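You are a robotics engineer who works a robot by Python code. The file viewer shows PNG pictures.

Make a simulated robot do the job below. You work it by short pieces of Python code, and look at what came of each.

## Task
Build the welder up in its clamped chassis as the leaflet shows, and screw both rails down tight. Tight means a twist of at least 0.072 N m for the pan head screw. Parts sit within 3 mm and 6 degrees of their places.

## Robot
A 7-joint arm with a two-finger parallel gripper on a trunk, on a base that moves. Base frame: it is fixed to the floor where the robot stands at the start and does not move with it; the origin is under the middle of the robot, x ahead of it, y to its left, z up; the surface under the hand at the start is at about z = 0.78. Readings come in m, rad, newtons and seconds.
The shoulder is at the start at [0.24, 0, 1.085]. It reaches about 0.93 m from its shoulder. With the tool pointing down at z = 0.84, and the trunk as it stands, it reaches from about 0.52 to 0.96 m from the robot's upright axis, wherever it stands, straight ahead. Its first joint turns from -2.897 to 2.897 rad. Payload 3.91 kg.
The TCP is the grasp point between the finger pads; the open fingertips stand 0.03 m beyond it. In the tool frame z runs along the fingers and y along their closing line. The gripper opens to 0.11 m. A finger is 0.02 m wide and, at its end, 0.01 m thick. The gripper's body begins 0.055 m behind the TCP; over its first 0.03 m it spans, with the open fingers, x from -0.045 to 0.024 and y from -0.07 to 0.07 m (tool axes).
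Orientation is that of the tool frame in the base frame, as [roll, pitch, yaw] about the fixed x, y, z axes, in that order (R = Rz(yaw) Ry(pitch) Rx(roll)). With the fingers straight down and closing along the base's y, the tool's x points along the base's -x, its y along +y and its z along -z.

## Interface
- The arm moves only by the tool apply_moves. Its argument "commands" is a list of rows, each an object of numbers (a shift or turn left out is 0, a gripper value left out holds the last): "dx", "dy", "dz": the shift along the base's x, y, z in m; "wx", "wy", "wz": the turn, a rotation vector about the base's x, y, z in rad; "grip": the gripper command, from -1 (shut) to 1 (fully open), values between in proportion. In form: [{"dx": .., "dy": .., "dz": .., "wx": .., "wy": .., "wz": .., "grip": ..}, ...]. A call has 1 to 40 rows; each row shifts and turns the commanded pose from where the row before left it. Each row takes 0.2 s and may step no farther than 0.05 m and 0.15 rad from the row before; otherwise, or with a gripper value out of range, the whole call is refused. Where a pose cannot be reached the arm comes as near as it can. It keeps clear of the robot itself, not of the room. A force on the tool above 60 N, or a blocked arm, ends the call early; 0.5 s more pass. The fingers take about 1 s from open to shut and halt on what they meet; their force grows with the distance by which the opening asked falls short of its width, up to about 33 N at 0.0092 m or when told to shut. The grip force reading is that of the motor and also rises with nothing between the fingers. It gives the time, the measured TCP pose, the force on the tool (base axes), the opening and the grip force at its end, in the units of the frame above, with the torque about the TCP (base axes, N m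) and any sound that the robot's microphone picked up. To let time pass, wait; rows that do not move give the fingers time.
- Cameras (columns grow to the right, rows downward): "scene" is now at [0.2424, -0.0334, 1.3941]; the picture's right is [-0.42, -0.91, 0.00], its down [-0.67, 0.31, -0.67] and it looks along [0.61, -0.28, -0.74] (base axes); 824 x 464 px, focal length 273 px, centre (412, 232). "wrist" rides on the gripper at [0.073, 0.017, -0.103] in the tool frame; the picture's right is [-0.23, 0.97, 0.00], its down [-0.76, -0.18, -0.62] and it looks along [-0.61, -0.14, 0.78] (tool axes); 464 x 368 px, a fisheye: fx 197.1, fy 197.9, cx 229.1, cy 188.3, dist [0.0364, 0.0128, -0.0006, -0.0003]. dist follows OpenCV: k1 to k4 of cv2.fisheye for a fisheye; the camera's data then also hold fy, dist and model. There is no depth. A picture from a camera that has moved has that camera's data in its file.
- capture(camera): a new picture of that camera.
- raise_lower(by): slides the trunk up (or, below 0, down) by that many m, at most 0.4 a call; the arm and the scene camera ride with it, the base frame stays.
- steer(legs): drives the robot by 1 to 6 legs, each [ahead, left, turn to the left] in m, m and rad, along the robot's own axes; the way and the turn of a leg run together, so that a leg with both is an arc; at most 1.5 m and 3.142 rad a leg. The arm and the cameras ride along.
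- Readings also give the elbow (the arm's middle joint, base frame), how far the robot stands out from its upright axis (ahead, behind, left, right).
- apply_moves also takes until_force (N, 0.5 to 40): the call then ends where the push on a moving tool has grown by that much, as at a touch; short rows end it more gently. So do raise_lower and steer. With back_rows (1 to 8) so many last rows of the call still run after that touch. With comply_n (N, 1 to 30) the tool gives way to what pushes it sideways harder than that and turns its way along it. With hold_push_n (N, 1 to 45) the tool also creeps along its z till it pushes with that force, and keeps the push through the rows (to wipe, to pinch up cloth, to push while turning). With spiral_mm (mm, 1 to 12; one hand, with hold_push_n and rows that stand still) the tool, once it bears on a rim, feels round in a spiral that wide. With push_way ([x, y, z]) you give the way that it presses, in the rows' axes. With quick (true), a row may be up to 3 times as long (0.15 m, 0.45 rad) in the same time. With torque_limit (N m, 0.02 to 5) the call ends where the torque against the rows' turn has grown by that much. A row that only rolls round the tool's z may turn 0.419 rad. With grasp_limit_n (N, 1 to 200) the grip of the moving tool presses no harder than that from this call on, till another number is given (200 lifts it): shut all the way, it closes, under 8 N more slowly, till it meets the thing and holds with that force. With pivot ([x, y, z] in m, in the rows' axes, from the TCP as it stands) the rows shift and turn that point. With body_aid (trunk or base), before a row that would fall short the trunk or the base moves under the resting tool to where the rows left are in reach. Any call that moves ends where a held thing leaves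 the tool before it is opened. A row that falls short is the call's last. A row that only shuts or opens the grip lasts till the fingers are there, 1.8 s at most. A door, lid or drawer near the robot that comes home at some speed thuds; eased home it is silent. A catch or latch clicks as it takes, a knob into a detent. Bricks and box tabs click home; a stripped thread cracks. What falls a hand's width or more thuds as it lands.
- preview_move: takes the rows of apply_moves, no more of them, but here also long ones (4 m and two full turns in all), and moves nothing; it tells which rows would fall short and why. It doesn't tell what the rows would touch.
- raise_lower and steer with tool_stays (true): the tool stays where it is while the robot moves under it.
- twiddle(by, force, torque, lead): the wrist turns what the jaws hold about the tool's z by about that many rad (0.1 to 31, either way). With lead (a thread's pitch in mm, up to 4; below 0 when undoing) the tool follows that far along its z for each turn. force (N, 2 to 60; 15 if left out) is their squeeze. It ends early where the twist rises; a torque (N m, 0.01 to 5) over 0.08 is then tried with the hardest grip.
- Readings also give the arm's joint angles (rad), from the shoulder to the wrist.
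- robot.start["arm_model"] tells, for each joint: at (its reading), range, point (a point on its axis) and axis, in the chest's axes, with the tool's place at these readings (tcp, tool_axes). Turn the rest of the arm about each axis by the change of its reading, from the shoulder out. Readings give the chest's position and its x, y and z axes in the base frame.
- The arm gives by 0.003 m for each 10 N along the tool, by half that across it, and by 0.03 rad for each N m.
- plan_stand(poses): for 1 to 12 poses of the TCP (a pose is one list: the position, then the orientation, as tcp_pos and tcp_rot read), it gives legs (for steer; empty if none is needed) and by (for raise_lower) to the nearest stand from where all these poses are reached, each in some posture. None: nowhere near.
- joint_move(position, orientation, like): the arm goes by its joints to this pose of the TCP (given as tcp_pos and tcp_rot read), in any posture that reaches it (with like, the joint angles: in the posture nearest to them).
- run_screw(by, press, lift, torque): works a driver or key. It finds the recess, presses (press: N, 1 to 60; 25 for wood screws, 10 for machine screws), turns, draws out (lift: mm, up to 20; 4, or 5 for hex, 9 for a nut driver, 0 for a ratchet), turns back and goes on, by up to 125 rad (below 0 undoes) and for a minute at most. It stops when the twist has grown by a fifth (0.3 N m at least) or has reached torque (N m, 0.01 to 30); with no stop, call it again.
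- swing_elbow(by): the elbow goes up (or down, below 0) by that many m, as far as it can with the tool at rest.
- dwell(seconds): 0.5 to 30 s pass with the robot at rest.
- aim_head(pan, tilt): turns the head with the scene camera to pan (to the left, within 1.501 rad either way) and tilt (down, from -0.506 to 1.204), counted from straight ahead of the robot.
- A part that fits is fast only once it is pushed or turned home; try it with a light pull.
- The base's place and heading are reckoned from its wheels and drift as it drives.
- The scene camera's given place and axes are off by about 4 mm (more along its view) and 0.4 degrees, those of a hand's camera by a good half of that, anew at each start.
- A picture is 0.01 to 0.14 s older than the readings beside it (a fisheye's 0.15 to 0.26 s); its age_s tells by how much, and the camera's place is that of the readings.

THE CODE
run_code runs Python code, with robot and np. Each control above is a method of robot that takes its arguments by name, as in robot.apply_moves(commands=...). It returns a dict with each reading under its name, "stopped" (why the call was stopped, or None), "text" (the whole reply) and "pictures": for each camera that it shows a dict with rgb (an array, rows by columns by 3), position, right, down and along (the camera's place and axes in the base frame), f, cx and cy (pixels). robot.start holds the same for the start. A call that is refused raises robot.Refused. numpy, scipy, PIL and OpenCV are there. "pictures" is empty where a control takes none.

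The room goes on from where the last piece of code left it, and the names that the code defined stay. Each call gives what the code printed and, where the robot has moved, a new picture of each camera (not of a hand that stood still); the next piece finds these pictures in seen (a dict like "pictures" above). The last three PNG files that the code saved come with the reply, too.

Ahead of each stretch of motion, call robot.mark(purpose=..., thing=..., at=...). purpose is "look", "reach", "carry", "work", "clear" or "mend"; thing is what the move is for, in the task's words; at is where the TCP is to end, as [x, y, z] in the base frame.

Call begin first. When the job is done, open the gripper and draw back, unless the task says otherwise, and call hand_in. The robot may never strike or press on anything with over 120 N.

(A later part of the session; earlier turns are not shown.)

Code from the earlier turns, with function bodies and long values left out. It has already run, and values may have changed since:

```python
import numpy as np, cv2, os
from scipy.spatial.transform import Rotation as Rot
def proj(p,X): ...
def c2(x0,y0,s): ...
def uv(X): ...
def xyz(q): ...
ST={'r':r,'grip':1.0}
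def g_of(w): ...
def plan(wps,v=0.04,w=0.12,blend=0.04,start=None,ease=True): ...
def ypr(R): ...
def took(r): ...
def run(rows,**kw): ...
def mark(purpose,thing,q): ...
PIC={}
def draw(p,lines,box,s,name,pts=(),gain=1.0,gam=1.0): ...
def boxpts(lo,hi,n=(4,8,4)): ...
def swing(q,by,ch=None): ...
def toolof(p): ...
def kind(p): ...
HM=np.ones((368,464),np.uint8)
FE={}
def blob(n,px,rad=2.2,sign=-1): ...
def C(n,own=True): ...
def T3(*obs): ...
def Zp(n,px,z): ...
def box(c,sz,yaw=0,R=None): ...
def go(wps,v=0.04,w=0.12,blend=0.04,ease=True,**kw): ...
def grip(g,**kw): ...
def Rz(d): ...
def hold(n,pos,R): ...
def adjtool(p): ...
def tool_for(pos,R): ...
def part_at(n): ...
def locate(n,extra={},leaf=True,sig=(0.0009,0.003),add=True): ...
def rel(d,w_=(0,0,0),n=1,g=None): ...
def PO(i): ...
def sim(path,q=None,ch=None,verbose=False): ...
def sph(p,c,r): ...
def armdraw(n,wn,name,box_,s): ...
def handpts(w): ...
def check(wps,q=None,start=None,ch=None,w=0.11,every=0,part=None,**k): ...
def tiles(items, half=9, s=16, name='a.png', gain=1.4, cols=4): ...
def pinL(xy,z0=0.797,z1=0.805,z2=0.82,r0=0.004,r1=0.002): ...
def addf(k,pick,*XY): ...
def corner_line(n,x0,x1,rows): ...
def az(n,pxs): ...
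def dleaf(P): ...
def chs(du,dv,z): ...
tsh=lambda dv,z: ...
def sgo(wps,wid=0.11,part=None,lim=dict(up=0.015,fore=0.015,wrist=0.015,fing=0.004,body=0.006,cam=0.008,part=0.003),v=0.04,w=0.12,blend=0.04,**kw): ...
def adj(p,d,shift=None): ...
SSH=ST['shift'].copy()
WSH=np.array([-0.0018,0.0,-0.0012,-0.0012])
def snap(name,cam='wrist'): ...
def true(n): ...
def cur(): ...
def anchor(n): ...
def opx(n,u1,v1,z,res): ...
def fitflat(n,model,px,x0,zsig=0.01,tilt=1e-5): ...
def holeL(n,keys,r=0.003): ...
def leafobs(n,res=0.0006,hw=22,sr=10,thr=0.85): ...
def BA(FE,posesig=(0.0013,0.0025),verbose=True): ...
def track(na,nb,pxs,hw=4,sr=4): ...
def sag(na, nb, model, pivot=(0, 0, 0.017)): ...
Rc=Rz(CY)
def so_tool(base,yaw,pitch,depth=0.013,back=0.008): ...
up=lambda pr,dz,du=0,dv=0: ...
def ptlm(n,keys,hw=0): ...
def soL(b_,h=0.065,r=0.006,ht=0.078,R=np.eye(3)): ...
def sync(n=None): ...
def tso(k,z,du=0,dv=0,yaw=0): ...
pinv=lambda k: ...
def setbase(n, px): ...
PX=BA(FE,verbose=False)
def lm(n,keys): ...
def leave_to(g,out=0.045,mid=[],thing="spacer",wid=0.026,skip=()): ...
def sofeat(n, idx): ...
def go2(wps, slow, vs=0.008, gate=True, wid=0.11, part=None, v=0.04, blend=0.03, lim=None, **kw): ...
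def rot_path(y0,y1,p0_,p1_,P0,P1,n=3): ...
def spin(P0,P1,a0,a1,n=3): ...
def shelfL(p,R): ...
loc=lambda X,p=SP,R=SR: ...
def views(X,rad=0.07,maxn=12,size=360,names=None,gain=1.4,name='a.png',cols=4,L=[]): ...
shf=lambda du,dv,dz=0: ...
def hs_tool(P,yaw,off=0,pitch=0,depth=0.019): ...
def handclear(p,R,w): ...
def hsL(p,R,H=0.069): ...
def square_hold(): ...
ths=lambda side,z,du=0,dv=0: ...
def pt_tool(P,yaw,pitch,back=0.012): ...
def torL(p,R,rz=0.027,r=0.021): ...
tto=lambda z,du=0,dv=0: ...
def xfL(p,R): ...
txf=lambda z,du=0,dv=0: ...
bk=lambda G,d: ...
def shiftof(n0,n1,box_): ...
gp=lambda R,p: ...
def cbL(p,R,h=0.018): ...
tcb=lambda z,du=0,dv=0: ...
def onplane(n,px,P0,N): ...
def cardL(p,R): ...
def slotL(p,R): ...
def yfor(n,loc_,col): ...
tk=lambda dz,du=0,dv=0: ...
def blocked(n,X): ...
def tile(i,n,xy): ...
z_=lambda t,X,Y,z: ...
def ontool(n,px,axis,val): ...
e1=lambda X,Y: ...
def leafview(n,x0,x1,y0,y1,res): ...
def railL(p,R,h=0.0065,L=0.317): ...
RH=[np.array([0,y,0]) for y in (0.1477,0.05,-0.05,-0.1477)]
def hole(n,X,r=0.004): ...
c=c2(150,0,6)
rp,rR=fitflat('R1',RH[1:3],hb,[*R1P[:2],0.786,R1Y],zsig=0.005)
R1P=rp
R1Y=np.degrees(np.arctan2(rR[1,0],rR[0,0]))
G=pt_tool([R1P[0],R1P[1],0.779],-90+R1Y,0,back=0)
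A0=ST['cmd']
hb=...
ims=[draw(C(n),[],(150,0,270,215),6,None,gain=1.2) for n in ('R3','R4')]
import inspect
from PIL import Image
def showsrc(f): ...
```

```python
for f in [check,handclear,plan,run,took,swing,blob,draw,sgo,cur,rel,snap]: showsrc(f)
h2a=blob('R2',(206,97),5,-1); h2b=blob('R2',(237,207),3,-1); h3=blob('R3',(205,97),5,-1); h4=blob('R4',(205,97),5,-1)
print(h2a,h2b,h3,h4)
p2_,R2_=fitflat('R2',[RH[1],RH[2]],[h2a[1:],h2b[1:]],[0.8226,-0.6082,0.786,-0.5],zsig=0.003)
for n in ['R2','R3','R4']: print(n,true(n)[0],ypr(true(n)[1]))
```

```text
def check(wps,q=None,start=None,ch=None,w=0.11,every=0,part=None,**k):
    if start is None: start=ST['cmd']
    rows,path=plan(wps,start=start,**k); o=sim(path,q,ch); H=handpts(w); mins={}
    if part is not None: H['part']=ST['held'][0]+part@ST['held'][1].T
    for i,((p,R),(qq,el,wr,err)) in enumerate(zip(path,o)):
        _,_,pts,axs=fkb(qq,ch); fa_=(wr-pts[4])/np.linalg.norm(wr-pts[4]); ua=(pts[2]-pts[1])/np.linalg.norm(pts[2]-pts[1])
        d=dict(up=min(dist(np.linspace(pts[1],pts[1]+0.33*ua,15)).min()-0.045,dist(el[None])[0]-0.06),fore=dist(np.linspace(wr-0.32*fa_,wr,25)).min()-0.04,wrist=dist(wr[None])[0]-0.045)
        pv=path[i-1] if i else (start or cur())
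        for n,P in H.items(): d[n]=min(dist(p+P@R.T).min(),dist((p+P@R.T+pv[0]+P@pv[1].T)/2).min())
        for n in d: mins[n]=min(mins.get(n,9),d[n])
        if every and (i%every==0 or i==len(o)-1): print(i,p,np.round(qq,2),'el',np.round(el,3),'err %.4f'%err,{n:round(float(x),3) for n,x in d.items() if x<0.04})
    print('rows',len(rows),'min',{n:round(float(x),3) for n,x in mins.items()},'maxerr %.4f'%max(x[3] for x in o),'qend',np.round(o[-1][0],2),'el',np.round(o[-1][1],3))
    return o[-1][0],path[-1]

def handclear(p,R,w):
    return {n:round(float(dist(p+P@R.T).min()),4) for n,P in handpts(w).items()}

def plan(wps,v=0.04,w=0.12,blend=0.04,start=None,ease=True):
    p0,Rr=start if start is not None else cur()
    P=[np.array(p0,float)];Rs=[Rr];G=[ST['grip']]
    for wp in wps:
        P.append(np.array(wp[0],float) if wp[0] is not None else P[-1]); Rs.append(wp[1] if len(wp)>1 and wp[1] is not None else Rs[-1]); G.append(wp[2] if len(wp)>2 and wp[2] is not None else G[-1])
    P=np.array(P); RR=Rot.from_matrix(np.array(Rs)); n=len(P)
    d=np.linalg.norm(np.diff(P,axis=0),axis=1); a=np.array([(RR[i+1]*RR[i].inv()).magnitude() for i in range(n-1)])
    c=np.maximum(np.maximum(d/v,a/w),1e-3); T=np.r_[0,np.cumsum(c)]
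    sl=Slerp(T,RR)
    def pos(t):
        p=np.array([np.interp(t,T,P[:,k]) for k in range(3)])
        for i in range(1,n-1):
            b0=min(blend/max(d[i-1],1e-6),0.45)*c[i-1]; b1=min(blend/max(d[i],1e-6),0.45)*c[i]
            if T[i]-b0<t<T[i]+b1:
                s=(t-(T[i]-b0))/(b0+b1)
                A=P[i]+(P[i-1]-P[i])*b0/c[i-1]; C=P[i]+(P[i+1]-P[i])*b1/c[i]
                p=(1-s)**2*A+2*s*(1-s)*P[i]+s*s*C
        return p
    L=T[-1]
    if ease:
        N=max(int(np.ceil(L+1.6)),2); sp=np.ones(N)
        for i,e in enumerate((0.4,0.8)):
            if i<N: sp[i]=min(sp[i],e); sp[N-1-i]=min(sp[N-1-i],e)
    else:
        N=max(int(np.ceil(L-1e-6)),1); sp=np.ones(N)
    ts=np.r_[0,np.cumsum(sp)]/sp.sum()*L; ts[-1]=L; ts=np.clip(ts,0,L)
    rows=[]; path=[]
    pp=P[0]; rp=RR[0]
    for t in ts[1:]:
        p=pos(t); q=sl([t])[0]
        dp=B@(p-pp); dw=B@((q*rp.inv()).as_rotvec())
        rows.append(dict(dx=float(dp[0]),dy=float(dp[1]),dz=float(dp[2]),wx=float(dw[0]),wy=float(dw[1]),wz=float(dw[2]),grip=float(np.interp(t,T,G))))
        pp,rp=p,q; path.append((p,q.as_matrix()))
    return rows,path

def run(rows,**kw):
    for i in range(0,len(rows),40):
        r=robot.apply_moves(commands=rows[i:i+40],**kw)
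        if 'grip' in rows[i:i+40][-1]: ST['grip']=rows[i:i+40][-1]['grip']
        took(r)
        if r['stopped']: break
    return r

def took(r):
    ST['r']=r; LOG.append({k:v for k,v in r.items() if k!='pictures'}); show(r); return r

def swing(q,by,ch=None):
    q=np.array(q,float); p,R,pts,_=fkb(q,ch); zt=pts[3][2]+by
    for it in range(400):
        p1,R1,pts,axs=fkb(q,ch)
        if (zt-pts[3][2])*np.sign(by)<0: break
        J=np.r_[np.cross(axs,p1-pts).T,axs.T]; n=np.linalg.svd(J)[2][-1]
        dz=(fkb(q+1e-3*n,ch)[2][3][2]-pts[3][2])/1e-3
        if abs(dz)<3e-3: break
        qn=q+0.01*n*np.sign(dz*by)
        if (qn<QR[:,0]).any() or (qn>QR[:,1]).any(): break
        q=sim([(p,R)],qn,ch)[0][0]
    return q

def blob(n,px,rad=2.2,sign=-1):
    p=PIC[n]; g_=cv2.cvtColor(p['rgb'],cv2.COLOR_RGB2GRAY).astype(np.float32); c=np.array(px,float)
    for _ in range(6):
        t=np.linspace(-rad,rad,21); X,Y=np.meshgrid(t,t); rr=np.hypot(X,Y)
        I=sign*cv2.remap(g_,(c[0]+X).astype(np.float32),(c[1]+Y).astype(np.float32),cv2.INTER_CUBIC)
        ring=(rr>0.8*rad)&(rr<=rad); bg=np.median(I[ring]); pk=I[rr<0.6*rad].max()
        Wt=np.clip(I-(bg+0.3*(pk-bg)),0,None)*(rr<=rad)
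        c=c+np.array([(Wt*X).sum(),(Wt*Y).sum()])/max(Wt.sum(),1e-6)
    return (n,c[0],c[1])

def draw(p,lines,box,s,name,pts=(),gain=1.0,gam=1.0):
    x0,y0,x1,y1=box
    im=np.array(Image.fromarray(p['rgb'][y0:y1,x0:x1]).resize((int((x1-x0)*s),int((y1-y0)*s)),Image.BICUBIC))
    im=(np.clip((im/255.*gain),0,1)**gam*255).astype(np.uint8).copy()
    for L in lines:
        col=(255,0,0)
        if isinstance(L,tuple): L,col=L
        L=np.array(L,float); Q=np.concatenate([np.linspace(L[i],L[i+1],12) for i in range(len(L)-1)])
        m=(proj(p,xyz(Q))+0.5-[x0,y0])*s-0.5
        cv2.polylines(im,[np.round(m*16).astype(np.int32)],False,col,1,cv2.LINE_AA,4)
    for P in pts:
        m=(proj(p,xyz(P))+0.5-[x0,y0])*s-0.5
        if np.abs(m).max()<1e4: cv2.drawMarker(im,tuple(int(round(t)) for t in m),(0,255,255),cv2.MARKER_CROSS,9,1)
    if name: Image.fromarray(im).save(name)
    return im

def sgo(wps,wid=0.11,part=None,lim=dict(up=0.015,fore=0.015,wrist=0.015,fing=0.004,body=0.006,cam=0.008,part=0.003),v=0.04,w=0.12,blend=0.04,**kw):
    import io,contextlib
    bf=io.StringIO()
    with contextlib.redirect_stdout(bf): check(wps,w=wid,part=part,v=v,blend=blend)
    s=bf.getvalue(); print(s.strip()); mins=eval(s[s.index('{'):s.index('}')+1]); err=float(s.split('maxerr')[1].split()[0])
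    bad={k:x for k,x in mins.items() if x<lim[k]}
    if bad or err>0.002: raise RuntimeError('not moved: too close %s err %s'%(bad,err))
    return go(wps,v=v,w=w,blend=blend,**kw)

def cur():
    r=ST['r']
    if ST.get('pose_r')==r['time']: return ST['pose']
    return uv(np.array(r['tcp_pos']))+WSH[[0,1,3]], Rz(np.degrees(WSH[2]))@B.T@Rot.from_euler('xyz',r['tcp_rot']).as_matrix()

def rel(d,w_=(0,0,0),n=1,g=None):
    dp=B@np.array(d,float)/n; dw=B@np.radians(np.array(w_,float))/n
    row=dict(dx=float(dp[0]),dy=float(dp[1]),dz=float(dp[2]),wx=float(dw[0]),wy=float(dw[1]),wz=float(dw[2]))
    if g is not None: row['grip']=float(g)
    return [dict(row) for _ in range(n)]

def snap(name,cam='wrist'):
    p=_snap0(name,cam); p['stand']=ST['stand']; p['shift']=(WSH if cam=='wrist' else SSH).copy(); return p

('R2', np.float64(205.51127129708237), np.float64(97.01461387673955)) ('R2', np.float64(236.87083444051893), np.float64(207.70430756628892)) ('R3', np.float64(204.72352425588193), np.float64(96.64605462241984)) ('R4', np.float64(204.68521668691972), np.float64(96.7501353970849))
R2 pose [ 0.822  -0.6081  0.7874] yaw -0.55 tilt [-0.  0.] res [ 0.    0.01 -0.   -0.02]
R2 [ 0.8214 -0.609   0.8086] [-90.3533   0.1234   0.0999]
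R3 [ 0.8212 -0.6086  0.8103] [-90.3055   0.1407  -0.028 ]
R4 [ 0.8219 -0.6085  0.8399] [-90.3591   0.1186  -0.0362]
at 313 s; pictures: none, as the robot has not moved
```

```python
def edges(n,rows,xa,xb):
    g=cv2.cvtColor(PIC[n]['rgb'],cv2.COLOR_RGB2GRAY).astype(np.float32); out=[]
    for y in rows:
        res=[]
        for xf,sg in ((xa,1),(xb,-1)):
            x0=int(round(xf(y))); seg=g[y-1:y+2,x0-5:x0+6].mean(0); d=sg*np.gradient(seg); i=np.argmax(d[1:-1])+1
            den=d[i-1]-2*d[i]+d[i+1]; res.append((x0-5+i+(0.5*(d[i-1]-d[i+1])/den if den else 0),y,d[i]))
        out.append(res)
    return np.array(out)
for n in ['R2','R3','R4']:
    E=edges(n,range(3,70,6),lambda y:161+(y/70)*18.5+(1 if n=='R2' else 0),lambda y:195+(y/70)*17.5+(1 if n=='R2' else 0))
    zt={'R2':0.0218,'R3':0.0232,'R4':0.0232}[n]
    A=np.array([ontool(n,e[0][:2],2,zt) for e in E]); Bq=np.array([ontool(n,e[1][:2],2,zt) for e in E])
    print(n); print(np.round(np.c_[A[:,:2],Bq[:,:2],E[:,0,2]/1000,E[:,1,2]/1000]*1000,1))
for z in (0.0212,0.0226,0.024):
    a,b=ontool('R2',h2a[1:],2,z),ontool('R2',h2b[1:],2,z); print(z,a,b,(a+b)/2,np.linalg.norm(a-b), ontool('R3',h3[1:],2,z+0.0012),ontool('R4',h4[1:],2,z+0.0012))
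```

```text
R2
[[116.4  -8.9 109.3  10.4  26.3  75.7]
 [112.3  -8.9 105.5  10.4  28.   69. ]
 [108.3  -8.9 101.7  10.3  30.   74.3]
 [104.4  -8.9  97.8  10.4  30.   71.5]
 [100.4  -8.9  94.   10.3  26.2  61.5]
 [ 96.5  -9.   90.2  10.3  22.8  62. ]
 [ 92.5  -9.   86.4  10.3  23.2  45. ]
 [ 88.6  -9.   82.6  10.2  24.7  41. ]
 [ 84.6  -9.   78.7  10.3  22.5  28. ]
 [ 80.7  -9.1  74.9  10.1  20.3  14.2]
 [ 76.7  -9.   71.   10.3  17.2  12.5]
 [ 72.7  -9.1  67.2  10.1  15.8  11.8]]
R3
[[116.9  -9.6 109.9   9.7  26.8  75.5]
 [112.9  -9.6 106.    9.7  24.8  67.3]
 [108.8  -9.6 102.1   9.7  28.3  73.7]
 [104.8  -9.6  98.2   9.7  30.3  70.8]
 [100.8  -9.7  94.4   9.7  29.8  61. ]
 [ 96.8  -9.7  90.5   9.6  24.8  60.8]
 [ 92.8  -9.7  86.7   9.6  22.5  46.5]
 [ 88.9  -9.7  82.8   9.5  23.7  40.5]
 [ 84.9  -9.7  78.9   9.6  22.2  32.5]
 [ 80.9  -9.7  75.1   9.4  23.2  14.2]
 [ 76.8  -9.7  71.1   9.5  20.2  10.8]
 [ 72.8  -9.7  67.2   9.6  17.7   9.7]]
R4
[[116.9  -9.5 109.9   9.7  23.2  64.7]
 [112.9  -9.5 105.9   9.8  20.2  61.8]
 [108.8  -9.6 102.1   9.7  22.5  62.3]
 [104.8  -9.6  98.2   9.7  22.3  63.2]
 [100.8  -9.6  94.4   9.7  22.2  50.8]
 [ 96.8  -9.6  90.5   9.6  17.5  51.5]
 [ 92.8  -9.6  86.6   9.7  15.8  39.3]
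 [ 88.8  -9.6  82.8   9.6  14.5  28.8]
 [ 84.9  -9.7  78.9   9.7  14.5  20.8]
 [ 80.8  -9.7  74.9  10.3  14.2   7. ]
 [ 76.8  -9.6  70.9  10.3  10.3   6. ]
 [ 72.8  -9.7  67.   10.3   8.7   4. ]]
0.0212 [0.051  0.0007 0.0212] [-0.049   0.0004  0.0212] [0.001  0.0006 0.0212] 0.10000044999898751 [0.0511 0.0001 0.0224] [0.0511 0.     0.0224]
0.0226 [0.0507 0.0005 0.0226] [-0.0503  0.0002  0.0226] [0.0002 0.0003 0.0226] 0.10100044554357174 [ 0.0509 -0.0002  0.0238] [ 0.0508 -0.0002  0.0238]
0.024 [0.0505 0.0002 0.024 ] [-0.0517 -0.0001  0.024 ] [-0.0006  0.0001  0.024 ] 0.10220044031216305 [ 0.0506 -0.0004  0.0252] [ 0.0506 -0.0004  0.0252]
at 313 s; pictures: none, as the robot has not moved
```

```python
tp,tR=true('R4')
# rail frame in tool: x_rail = tool y (u), y_rail = tool x (v), z_rail=-tool z
a=np.radians(0.12)
hR=np.array([[-np.sin(a),np.cos(a),0],[np.cos(a),np.sin(a),0],[0,0,-1.]]).T
hR=np.c_[[-np.sin(a),np.cos(a),0],[np.cos(a),np.sin(a),0],[0,0,-1.]]
# keep the small tilt it had on the bench
_,tR3=true('R3'); zt=tR3.T@np.array([0,0,1.]); Q=Rot.from_rotvec(np.cross(hR[:,2],zt)).as_matrix(); hR=Q@hR
print(np.linalg.det(hR))
ST['held']=(np.array([0.0003,-0.0002,0.0238]),hR)
print(part_at('R4'))
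RAILP=boxpts([-0.01,-0.1585,-0.008],[0.01,0.1585,0],(3,40,2))
cF=(np.array(PX['tabLF'])+PX['tabRF'])/2; cN=(np.array(PX['tabLN'])+PX['tabRN'])/2; print(cF,cN,ypr(Rc) if False else Rc)
dF=np.array(PX['tabLF'])-PX['tabRF']; dN=np.array(PX['tabLN'])-PX['tabRN']; print(np.degrees(np.arctan2(-dF[0],dF[1])),np.degrees(np.arctan2(-dN[0],dN[1])),np.linalg.norm(dF),np.linalg.norm(dN))
RF=np.array([cF[0],cF[1],1.0265]); RFR=Rz(-0.47)
H=tool_for(RF+[0,0,0.018],RFR); print(H[0],ypr(H[1]))
p0=ST['cmd'][0]
W=[(np.array([0.826,-0.604,1.085]),H[1]),(np.array([0.833,-0.45,1.095]),H[1]),(H[0]+[0,-0.03,0.022],H[1]),H]
check(W,w=0.02,part=RAILP,every=3,v=0.035,blend=0.03)
```

```text
1.0000000000000004
(array([ 0.8217, -0.6083,  0.8161]), array([[ 1.    ,  0.0084,  0.0001],
       [-0.0084,  1.    , -0.0004],
       [-0.0001,  0.0004,  1.    ]]))
[ 0.8353 -0.2376  1.0254] [ 0.7256 -0.2373  1.0243] [[ 1.      0.0079  0.    ]
 [-0.0079  1.     -0.    ]
 [-0.      0.      1.    ]]
-0.49714623377181133 -0.33734826022483866 0.2948325534788225 0.2963326348738918
[ 0.8355 -0.2378  1.0683] [-90.35     0.1407  -0.028 ]
0 [ 0.8215 -0.6083  0.8538] [ 1.47  1.44 -1.69  1.31 -1.67  1.42 -1.7 ] el [ 0.474 -0.525  1.117] err 0.0000 {'fing': 0.039, 'part': 0.03}
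3 [ 0.8233 -0.6066  0.9479] [ 1.49  1.56 -1.6   1.36 -1.58  1.54 -1.68] el [ 0.47  -0.53   1.164] err 0.0000 {'part': 0.032}
6 [ 0.8253 -0.6047  1.0487] [ 1.47  1.69 -1.5   1.33 -1.47  1.67 -1.69] el [ 0.474 -0.526  1.214] err 0.0000 {'part': 0.034}
9 [ 0.8289 -0.5396  1.0892] [ 1.48  1.77 -1.46  1.49 -1.38  1.69 -1.52] el [ 0.471 -0.522  1.244] err 0.0000 {'part': 0.029}
12 [ 0.8331 -0.439   1.0944] [ 1.45  1.82 -1.45  1.72 -1.31  1.66 -1.26] el [ 0.482 -0.515  1.26 ] err 0.0000 {'part': 0.035}
15 [ 0.8345 -0.3382  1.0921] [ 1.35  1.83 -1.42  1.88 -1.28  1.63 -0.99] el [ 0.515 -0.504  1.266] err 0.0000 {'fing': 0.038, 'part': 0.033}
18 [ 0.8355 -0.2486  1.0763] [ 1.2   1.82 -1.43  1.97 -1.29  1.6  -0.76] el [ 0.562 -0.484  1.262] err 0.0000 {'part': 0.017}
19 [ 0.8355 -0.2378  1.0683] [ 1.18  1.81 -1.44  1.99 -1.3   1.59 -0.73] el [ 0.57  -0.482  1.258] err 0.0000 {'part': 0.01}
rows 20 min {'up': 0.207, 'fore': 0.149, 'wrist': 0.144, 'fing': 0.036, 'body': 0.12, 'cam': 0.103, 'part': 0.01} maxerr 0.0000 qend [ 1.18  1.81 -1.44  1.99 -1.3   1.59 -0.73] el [ 0.57  -0.482  1.258]
at 313 s; pictures: none, as the robot has not moved
```

```python
mark("carry","rail",tool_for(RF,RFR)[0])
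sgo(W,wid=0.02,part=RAILP,v=0.032,blend=0.03)
sync('R5'); snap('R5s','scene')
locate('R5',add=False)
print(blob('R5',(205,97),5,1),blob('R5',(205,97),5,-1))
p,R=part_at('R5'); print(p,np.degrees(np.arctan2(R[1,0],R[0,0])),R)
draw(C('R5'),railL(p,R),(0,0,464,368),2,'a.png',gain=1.2)
m=proj(C('R5s'),xyz(RF)); print(m)
draw(C('R5s'),[],(int(m[0])-100,int(m[1])-70,int(m[0])+100,int(m[1])+70),6,'b.png',gain=1.2)
```

```text
rows 21 min {'up': 0.207, 'fore': 0.149, 'wrist': 0.144, 'fing': 0.036, 'body': 0.12, 'cam': 0.103, 'part': 0.01} maxerr 0.0000 qend [ 1.18  1.81 -1.44  1.99 -1.3   1.59 -0.73] el [ 0.57  -0.482  1.257]
t 317.3 tcp [ 0.8381 -0.2378  1.0666] ypr [-90.46  -0.11   0.21] F [ 0.3  0.8 -1.3] T [ 0.01 -0.03  0.01] w 0.0183 ff 33.5 stop None
   q [1.173, 1.791, -1.44, 1.979, -1.318, 1.599, -0.724] elbow [ 0.5727 -0.4806  1.2545] trunk [-0.683, -0.001]
   >> joints allow a turn about the tool's z of: [3.84, -2.269]
   >> stops so far: 1
   reading - aim mm [ 2.6  0.  -1.7] deg [ 0.25 -0.24 -0.11]
R5 leaf 49 rms 0.12 {}
   tool [ 0.8373 -0.2398  1.0698] [-90.6    0.23   0.3 ] corr mm [-1.2 -2.4  1. ] deg [-0.22 -0.12 -0.17] ('true-aim mm', array([ 1.8, -2. ,  1.5]), array([-0.09, -0.33, -0.24]))
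('R5', np.float64(215.05621883512595), np.float64(87.89562796842988)) ('R5', np.float64(204.38070512373258), np.float64(96.91879627073315))
[ 0.8372 -0.2396  1.046 ] -0.7145717683201258 [[ 0.9999  0.0125 -0.0057]
 [-0.0125  0.9999  0.0015]
 [ 0.0057 -0.0015  1.    ]]
[341.083  232.7924]
at 317 s; pictures: scene, wrist, a.png, b.png
```

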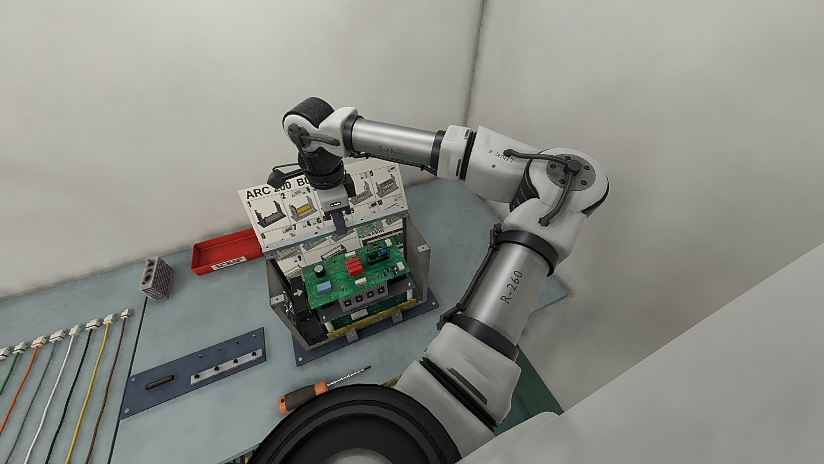

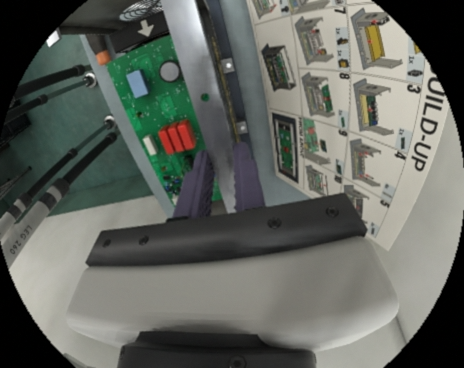

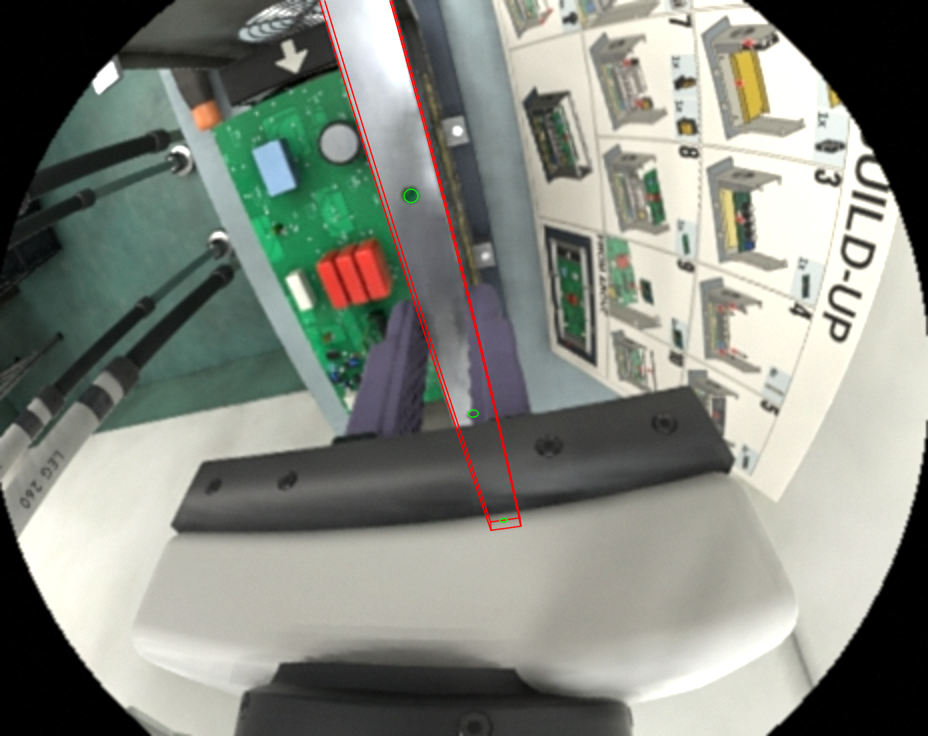

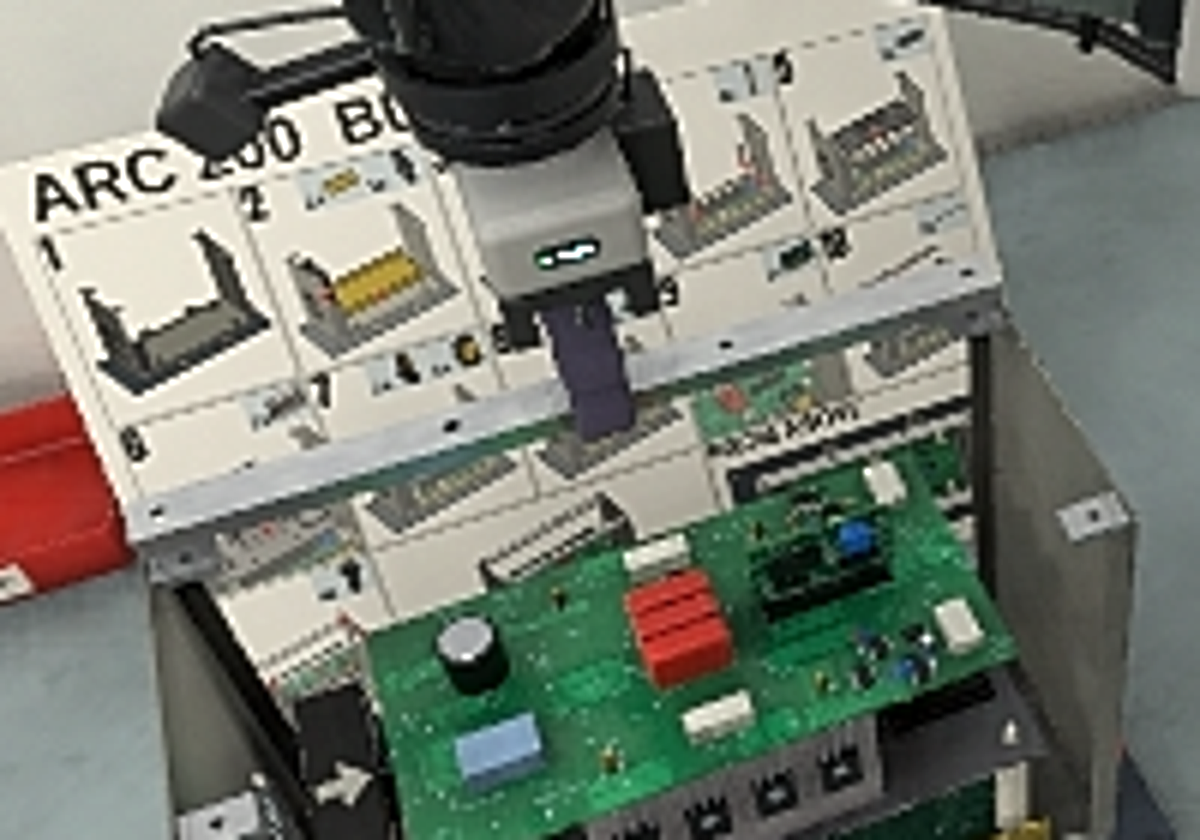

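```python
x0,y0=int(m[0])-100,int(m[1])-70
cv=c2(x0,y0,6)
obs={'tabLF':(185,558),'tabRF':(985,320),'tabRN':(1093,516),'tabLN':(216,824)}
dd=[]
for k,q in obs.items():
    b=blob('R5s',cv(*q),1.8,-1)[1:]; pr=proj(C('R5s'),xyz(PX[k])); print(k,np.round(b,2),np.round(np.array(b)-pr,2))
for h,q in zip(RH,[(157,512),(451,425),(726,344),(966,273)]):
    b=blob('R5s',cv(*q),2.0,-1)[1:]; pr=proj(C('R5s'),xyz(p+R@h)); print(h,np.round(b,2),np.round(np.array(b)-pr,2), Zp('R5s',b,(p+R@h)[2]),p+R@h)
print(proj(C('R5s'),xyz(p+[0.001,0,0]))-proj(C('R5s'),xyz(p)),proj(C('R5s'),xyz(p+[0,0.001,0]))-proj(C('R5s'),xyz(p)),proj(C('R5s'),xyz(p+[0,0,0.001]))-proj(C('R5s'),xyz(p)))
```

```text
tabLF [271.38 254.58] [ 0.34 -0.15]
tabRF [402.45 214.1 ] [-0.01 -0.14]
tabRN [422.87 247.47] [-0.13 -0.03]
tabLN [276.61 298.83] [-0.06  0.05]
[0.     0.1477 0.    ] [266.67 246.87] [-1.38 -0.63] [ 0.8419 -0.0896  1.0458] [ 0.839  -0.0919  1.0458]
[0.   0.05 0.  ] [315.76 232.58] [-1.05 -0.29] [ 0.8396 -0.1878  1.0459] [ 0.8378 -0.1896  1.0459]
[ 0.   -0.05  0.  ] [361.48 218.99] [-0.8  -0.24] [ 0.838  -0.2882  1.0461] [ 0.8366 -0.2896  1.0461]
[ 0.     -0.1477  0.    ] [401.71 207.  ] [-1.22 -0.03] [ 0.8366 -0.3848  1.0462] [ 0.8354 -0.3873  1.0462]
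[-0.1184 -0.3047] [-0.4534  0.1398] [-0.0899 -0.317 ]
at 317 s; pictures: none, as the robot has not moved
```

```python
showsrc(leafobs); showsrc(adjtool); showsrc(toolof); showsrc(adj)
ks=['boltLF','boltRF','boltLN','tabLN','tabLF','cap2','cap3','tipLF','tipLN','tipRF']
for k in ks: print(k,PX[k],proj(C('R5'),xyz(PX[k])),proj(C('R5',False),xyz(PX[k])))
draw(C('R5'),[],(0,0,280,160),5,'a.png',pts=[PX[k] for k in ks],gain=1.2)
print(WSH,SSH,ST['stand'],ST['shift'])
print([ (n,PIC[n]['stand'],np.round(PIC[n].get('dpose',np.zeros(6))*1000,1)) for n in PIC if 'dpose' in PIC[n]][-25:])
```

```text
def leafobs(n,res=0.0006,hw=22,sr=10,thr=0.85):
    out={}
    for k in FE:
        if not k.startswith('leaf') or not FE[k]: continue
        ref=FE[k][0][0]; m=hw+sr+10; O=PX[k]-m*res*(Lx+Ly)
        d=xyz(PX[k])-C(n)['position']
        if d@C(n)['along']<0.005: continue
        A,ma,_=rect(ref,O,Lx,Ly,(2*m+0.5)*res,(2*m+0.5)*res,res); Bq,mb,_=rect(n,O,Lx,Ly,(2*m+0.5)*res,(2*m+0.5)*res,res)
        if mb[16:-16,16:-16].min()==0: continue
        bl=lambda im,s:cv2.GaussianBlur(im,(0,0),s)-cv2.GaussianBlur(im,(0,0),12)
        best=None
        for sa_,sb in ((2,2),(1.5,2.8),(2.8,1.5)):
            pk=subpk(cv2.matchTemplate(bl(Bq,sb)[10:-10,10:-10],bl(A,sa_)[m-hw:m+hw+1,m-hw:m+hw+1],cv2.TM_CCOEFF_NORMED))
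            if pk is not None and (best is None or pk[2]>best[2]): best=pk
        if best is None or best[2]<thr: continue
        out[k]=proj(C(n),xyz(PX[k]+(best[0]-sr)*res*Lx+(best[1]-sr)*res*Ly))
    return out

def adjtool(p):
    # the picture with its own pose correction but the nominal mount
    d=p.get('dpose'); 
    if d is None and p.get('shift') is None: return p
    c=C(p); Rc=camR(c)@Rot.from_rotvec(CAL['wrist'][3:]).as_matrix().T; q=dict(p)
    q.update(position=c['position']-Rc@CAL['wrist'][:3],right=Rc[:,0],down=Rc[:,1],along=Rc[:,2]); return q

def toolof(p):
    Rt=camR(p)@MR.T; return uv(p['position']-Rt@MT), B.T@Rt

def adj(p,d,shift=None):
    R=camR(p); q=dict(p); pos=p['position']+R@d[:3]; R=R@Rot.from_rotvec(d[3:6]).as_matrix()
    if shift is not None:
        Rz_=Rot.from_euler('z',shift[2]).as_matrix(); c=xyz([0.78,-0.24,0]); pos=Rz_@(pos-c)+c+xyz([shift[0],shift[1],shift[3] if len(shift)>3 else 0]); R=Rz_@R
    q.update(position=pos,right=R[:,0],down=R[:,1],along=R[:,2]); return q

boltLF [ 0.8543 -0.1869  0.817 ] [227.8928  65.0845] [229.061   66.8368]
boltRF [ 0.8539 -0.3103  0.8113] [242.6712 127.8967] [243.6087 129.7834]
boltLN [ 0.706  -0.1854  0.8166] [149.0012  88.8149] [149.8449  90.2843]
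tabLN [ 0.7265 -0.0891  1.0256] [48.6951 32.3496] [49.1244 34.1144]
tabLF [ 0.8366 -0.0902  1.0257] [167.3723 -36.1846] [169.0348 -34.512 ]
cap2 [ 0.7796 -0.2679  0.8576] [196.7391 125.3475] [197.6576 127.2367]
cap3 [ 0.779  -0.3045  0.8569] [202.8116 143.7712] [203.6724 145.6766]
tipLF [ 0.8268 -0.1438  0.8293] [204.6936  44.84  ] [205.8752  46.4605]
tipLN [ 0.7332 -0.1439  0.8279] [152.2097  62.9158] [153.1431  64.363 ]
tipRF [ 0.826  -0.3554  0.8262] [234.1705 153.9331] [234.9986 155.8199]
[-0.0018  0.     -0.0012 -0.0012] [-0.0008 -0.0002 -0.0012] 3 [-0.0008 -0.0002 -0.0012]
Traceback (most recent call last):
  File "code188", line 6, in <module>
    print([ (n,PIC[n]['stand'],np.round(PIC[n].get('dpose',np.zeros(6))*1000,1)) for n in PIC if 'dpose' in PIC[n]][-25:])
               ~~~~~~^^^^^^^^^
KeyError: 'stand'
at 317 s; pictures: a.png
```

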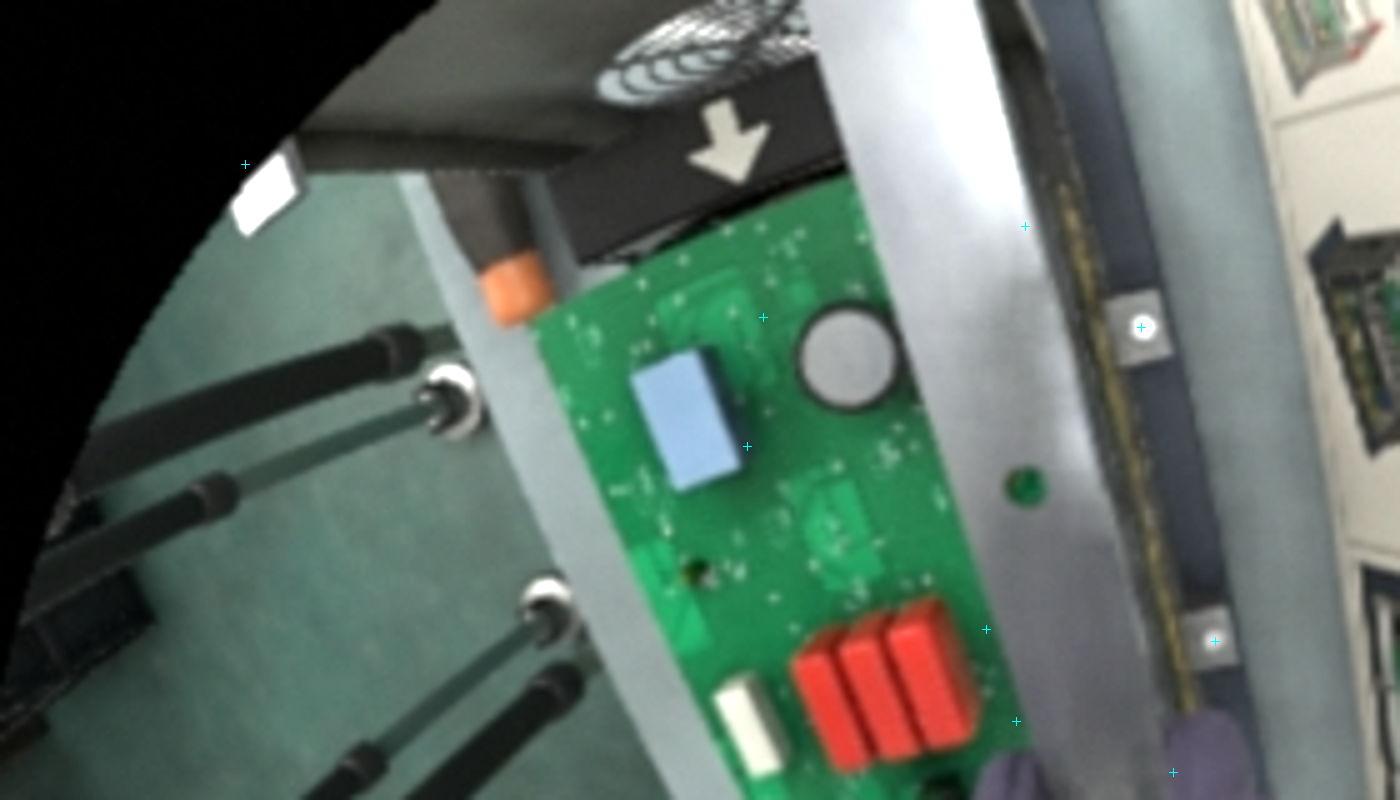

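```python
for k in ['tabLN','tabLF','tabRN','tabRF']:
    print(k,PX[k])
    for o in FE[k]:
        n=o[0]; print('   ',n,kind(PIC[n]),np.round(o[1:],1),np.round(proj(C(n),xyz(PX[k]))-o[1:],2),'dpose' in PIC[n], np.round(uv(C(n)['position']),2))
# which located wrist pictures see the tabs
for k in ['tabLN','tabLF','tabRN','tabRF']:
    L=[]
    for n,pp in PIC.items():
        if kind(pp)!='wrist' or 'dpose' not in pp: continue
        X=xyz(PX[k]); d=X-C(n)['position']
        if d@C(n)['along']<0.02: continue
        px=proj(C(n),X)
        if 6<px[0]<458 and 6<px[1]<360 and HM[int(px[1])-4:int(px[1])+5,int(px[0])-4:int(px[0])+5].min()>0: L.append((n,round(float(np.linalg.norm(d)),2)))
    print(k,L)
```

```text
tabLN [ 0.7265 -0.0891  1.0256]
    P1 wrist [169.3  10.5] [ 0.06 -0.21] True [ 0.78 -0.11  1.2 ]
    S1 scene [262. 271.] [ 0.17 -0.08] False [ 0.4  -0.2   1.39]
    W1 wrist [347.8 115. ] [-0.25  0.01] True [ 0.63 -0.22  1.25]
    F3 wrist [127.2 156. ] [-0.07  0.01] True [ 0.81 -0.09  1.14]
tabLF [ 0.8366 -0.0902  1.0257]
    P1 wrist [301.   51.9] [-0.14 -0.09] True [ 0.78 -0.11  1.2 ]
    S1 scene [257.6 225.4] [-0.01  0.  ] False [ 0.4  -0.2   1.39]
    F3 wrist [299.6 116.1] [0.12 0.01] True [ 0.81 -0.09  1.14]
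tabRN [ 0.7248 -0.3854  1.023 ]
    S1 scene [427.7 217.7] [-0.03  0.06] False [ 0.4  -0.2   1.39]
    W1 wrist [129.7 156. ] [-0.03  0.04] True [ 0.63 -0.22  1.25]
tabRF [ 0.834  -0.385   1.0251]
    S1 scene [404.5 184.6] [-0.16 -0.15] False [ 0.4  -0.2   1.39]
    W1 wrist [160.7 211.9] [-0.16 -0.01] True [ 0.63 -0.22  1.25]
    L1 wrist [ 41.  134.2] [ 0.01 -0.04] True [ 0.79 -0.29  1.08]
tabLN [('W1', 0.28), ('P1', 0.18), ('F3', 0.14), ('F4', 0.1), ('F5', 0.09), ('F6', 0.14), ('F7', 0.2)]
tabLF [('P1', 0.18), ('F3', 0.12), ('F4', 0.07), ('F5', 0.06)]
tabRN [('W1', 0.29)]
tabRF [('L1', 0.12)]
at 317 s; pictures: none, as the robot has not moved
```

```python
sync('R6'); snap('R6s','scene')
locate('R6',add=False); locate('R6',lm('R6',['boltLF','boltRF']),add=False)
p,R=part_at('R6'); print(p,np.degrees(np.arctan2(R[1,0],R[0,0])))
def scn(n,p,R,keys):
    r0=[]
    for k in keys:
        pr=proj(C(n),xyz(PX[k])); b=blob(n,pr,1.8,-1)[1:]; print(k,np.round(b,2),np.round(np.array(b)-pr,2))
    for h in RH:
        pr=proj(C(n),xyz(p+R@h)); b=blob(n,pr+OFFS,2.0,-1)[1:]; print(h,np.round(b,2),np.round(np.array(b)-pr,2))
OFFS=np.array([-0.8,-0.2])
scn('R6s',p,R,['tabLF','tabRF','tabRN','tabLN'])
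print(PIC['R5'].get('age_s'),PIC['R6'].get('age_s'))
```

```text
R6 leaf 49 rms 0.13 {}
   tool [ 0.8373 -0.2398  1.0698] [-90.6    0.22   0.3 ] corr mm [-1.2 -2.4  1. ] deg [-0.22 -0.12 -0.17] ('true-aim mm', array([ 1.8, -2. ,  1.5]), array([-0.09, -0.33, -0.25]))
R6 leaf 49 rms 0.12 {'boltLF': [-0.38, 0.04], 'boltRF': [0.27, 0.27]}
   tool [ 0.8373 -0.2399  1.07  ] [-90.54   0.24   0.28] corr mm [-1.2 -2.5  1.2] deg [-0.23 -0.1  -0.11] ('true-aim mm', array([ 1.8, -2.1,  1.7]), array([-0.1 , -0.31, -0.19]))
[ 0.8372 -0.2397  1.0462] -0.654958663218621
tabLF [271.39 254.57] [ 0.35 -0.16]
tabRF [402.44 214.09] [-0.02 -0.16]
tabRN [422.86 247.47] [-0.13 -0.03]
tabLN [276.6  298.83] [-0.06  0.05]
[0.     0.1477 0.    ] [266.67 246.86] [-1.41 -0.62]
[0.   0.05 0.  ] [315.76 232.58] [-1.07 -0.24]
[ 0.   -0.05  0.  ] [361.48 219.  ] [-0.82 -0.14]
[ 0.     -0.1477  0.    ] [401.7 207. ] [-1.24  0.1 ]
0.198 0.198
at 317 s; pictures: none, as the robot has not moved
```

```python
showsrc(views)
tL=np.array(PX['tabLN'])
Lb=box(tL+[0,-0.002,-0.002],[0.0155,0.024,0.004],R=Rc)
pk=views(tL+[0,-0.005,0],0.025,names=['P1','F3','F4','F5','F6','F7','W1','R6'],L=[],gain=1.0)
```

```text
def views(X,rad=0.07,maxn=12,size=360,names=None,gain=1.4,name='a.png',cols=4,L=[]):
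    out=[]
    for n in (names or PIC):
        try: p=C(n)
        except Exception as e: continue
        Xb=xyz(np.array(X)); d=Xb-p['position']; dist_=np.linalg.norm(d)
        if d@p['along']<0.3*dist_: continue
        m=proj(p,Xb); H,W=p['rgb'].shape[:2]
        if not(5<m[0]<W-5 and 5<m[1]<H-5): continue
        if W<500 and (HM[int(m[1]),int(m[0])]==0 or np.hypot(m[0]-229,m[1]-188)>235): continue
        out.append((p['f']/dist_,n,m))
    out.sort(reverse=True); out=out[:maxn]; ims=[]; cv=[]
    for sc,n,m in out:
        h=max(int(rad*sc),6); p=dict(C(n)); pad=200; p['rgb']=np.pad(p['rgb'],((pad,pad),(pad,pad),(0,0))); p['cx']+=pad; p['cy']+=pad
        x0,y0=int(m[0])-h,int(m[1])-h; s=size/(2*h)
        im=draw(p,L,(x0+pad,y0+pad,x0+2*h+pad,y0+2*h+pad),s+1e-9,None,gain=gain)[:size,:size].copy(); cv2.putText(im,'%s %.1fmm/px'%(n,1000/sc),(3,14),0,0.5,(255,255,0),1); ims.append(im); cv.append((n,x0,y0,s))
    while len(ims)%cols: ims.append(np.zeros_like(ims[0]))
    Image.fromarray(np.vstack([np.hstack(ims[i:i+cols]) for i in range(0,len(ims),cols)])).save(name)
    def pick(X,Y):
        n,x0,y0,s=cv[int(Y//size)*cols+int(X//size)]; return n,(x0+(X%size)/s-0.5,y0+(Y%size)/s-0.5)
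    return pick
at 317 s; pictures: a.png
```

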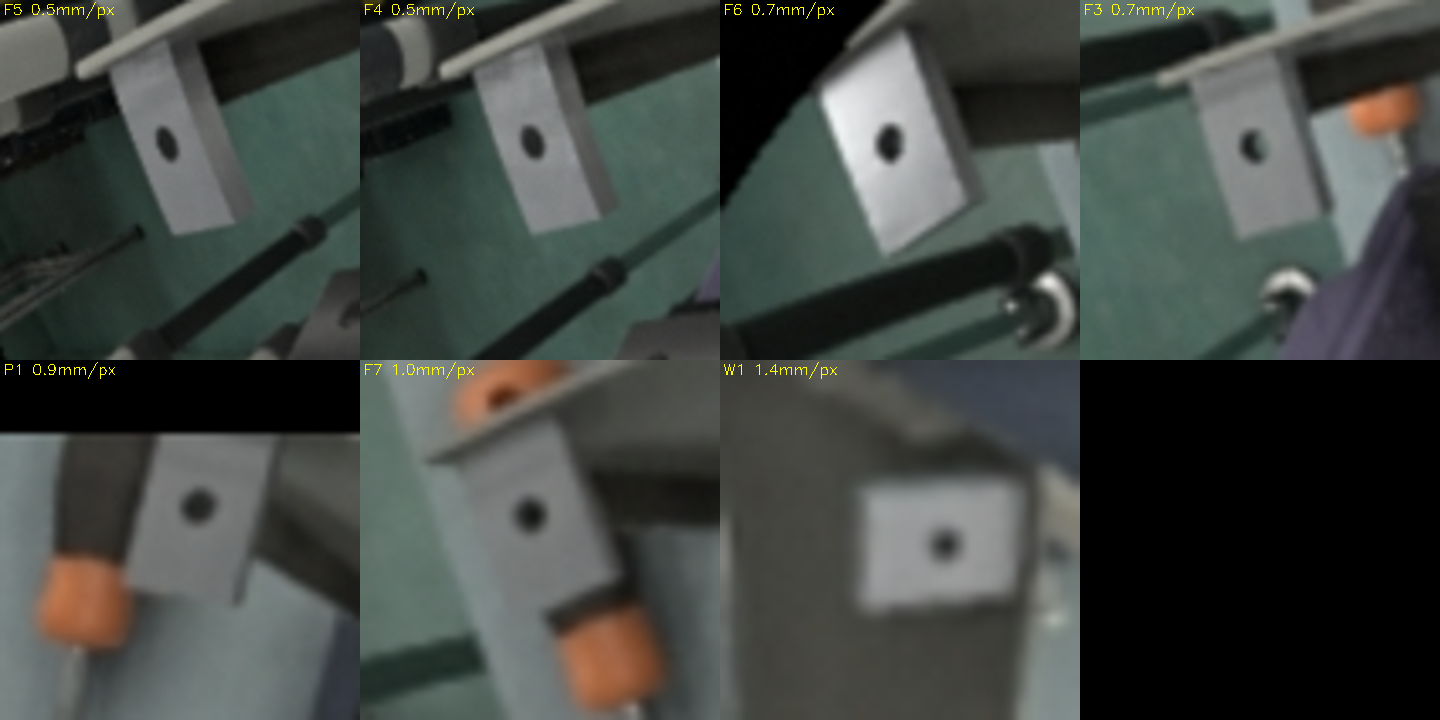

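```python
cA=T3(pk(173,236),pk(531,235),pk(888,257),pk(1241,241),pk(122,586))
cB=T3(pk(235,223),pk(600,218),pk(968,205),pk(1324,213),pk(233,604))
hh=T3(pk(166,144),pk(533,143),pk(890,143),pk(1256,147),pk(198,506),pk(530,515),pk(944,545))
print(cA-hh,cB-hh)
draw(C('R6'),[],(35,15,95,60),20,'a.png',pts=[cA,cB,hh,cB-[0,0,0.004]],gain=0.9)
print(proj(C('R6'),xyz(cA)),proj(C('R6'),xyz(cA+[0,0.002,0]))-proj(C('R6'),xyz(cA)))
```

```text
[ 0.7197 -0.1001  1.0256] [[0.7, -0.49], [0.01, 0.98], [-0.38, 0.49], [-0.31, -0.44], [0.35, -0.15]]
[ 0.7335 -0.1001  1.0254] [[0.47, -0.77], [-0.11, 0.85], [0.08, -0.24], [-0.23, 0.33], [0.09, -0.22]]
[ 0.7264 -0.0891  1.0255] [[0.5, -0.58], [-0.73, 0.8], [-0.02, 0.33], [-0.51, -0.15], [0.13, -0.13], [0.46, -0.24], [-0.12, -0.04]]
[-0.0068 -0.0111  0.0001] [ 0.0071 -0.011  -0.0001]
[48.3156 47.2097] [-0.7956 -1.9967]
at 317 s; pictures: a.png
```

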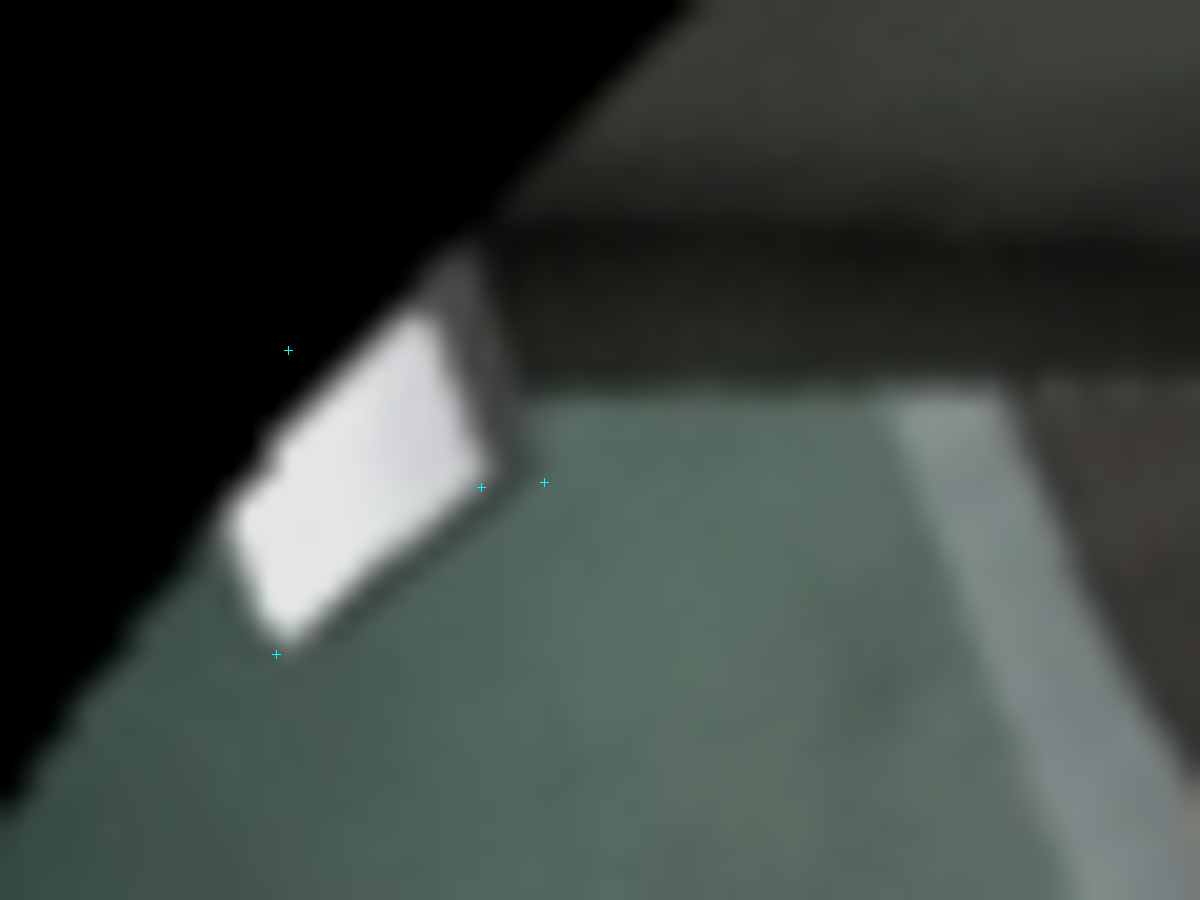

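```python
tp,tR=true('R6')
def tabL(k):
    s=1 if k[3]=='L' else -1
    return box(np.array(PX[k])+[0,0,-0.002],[0.014,0.022,0.004],R=Rc)
fing=[np.array([tp+tR@np.array(c) for c in [(-0.01,-0.0192,0.0),(-0.01,-0.0192,0.03),(0.01,-0.0192,0.03),(0.01,-0.0192,0.0)]])]
ims=[]
for X in [p+R@RH[0]-[0,0,0.01],p,p+R@RH[3]-[0,0,0.01]]:
    m=proj(C('R6s'),xyz(X)).astype(int); bx=(m[0]-16,m[1]-16,m[0]+16,m[1]+16)
    a=draw(C('R6s'),[],bx,15,None); b=draw(C('R6s'),railL(p,R)+[(l,(0,0,255)) for l in tabL('tabLF')+tabL('tabRF')]+fing,bx,15,None,pts=[PX['tabLF'],PX['tabRF']])
    ims.append(np.vstack([a,b]))
Image.fromarray(np.hstack(ims)).save('a.png')
```

```text
at 317 s; pictures: a.png
```

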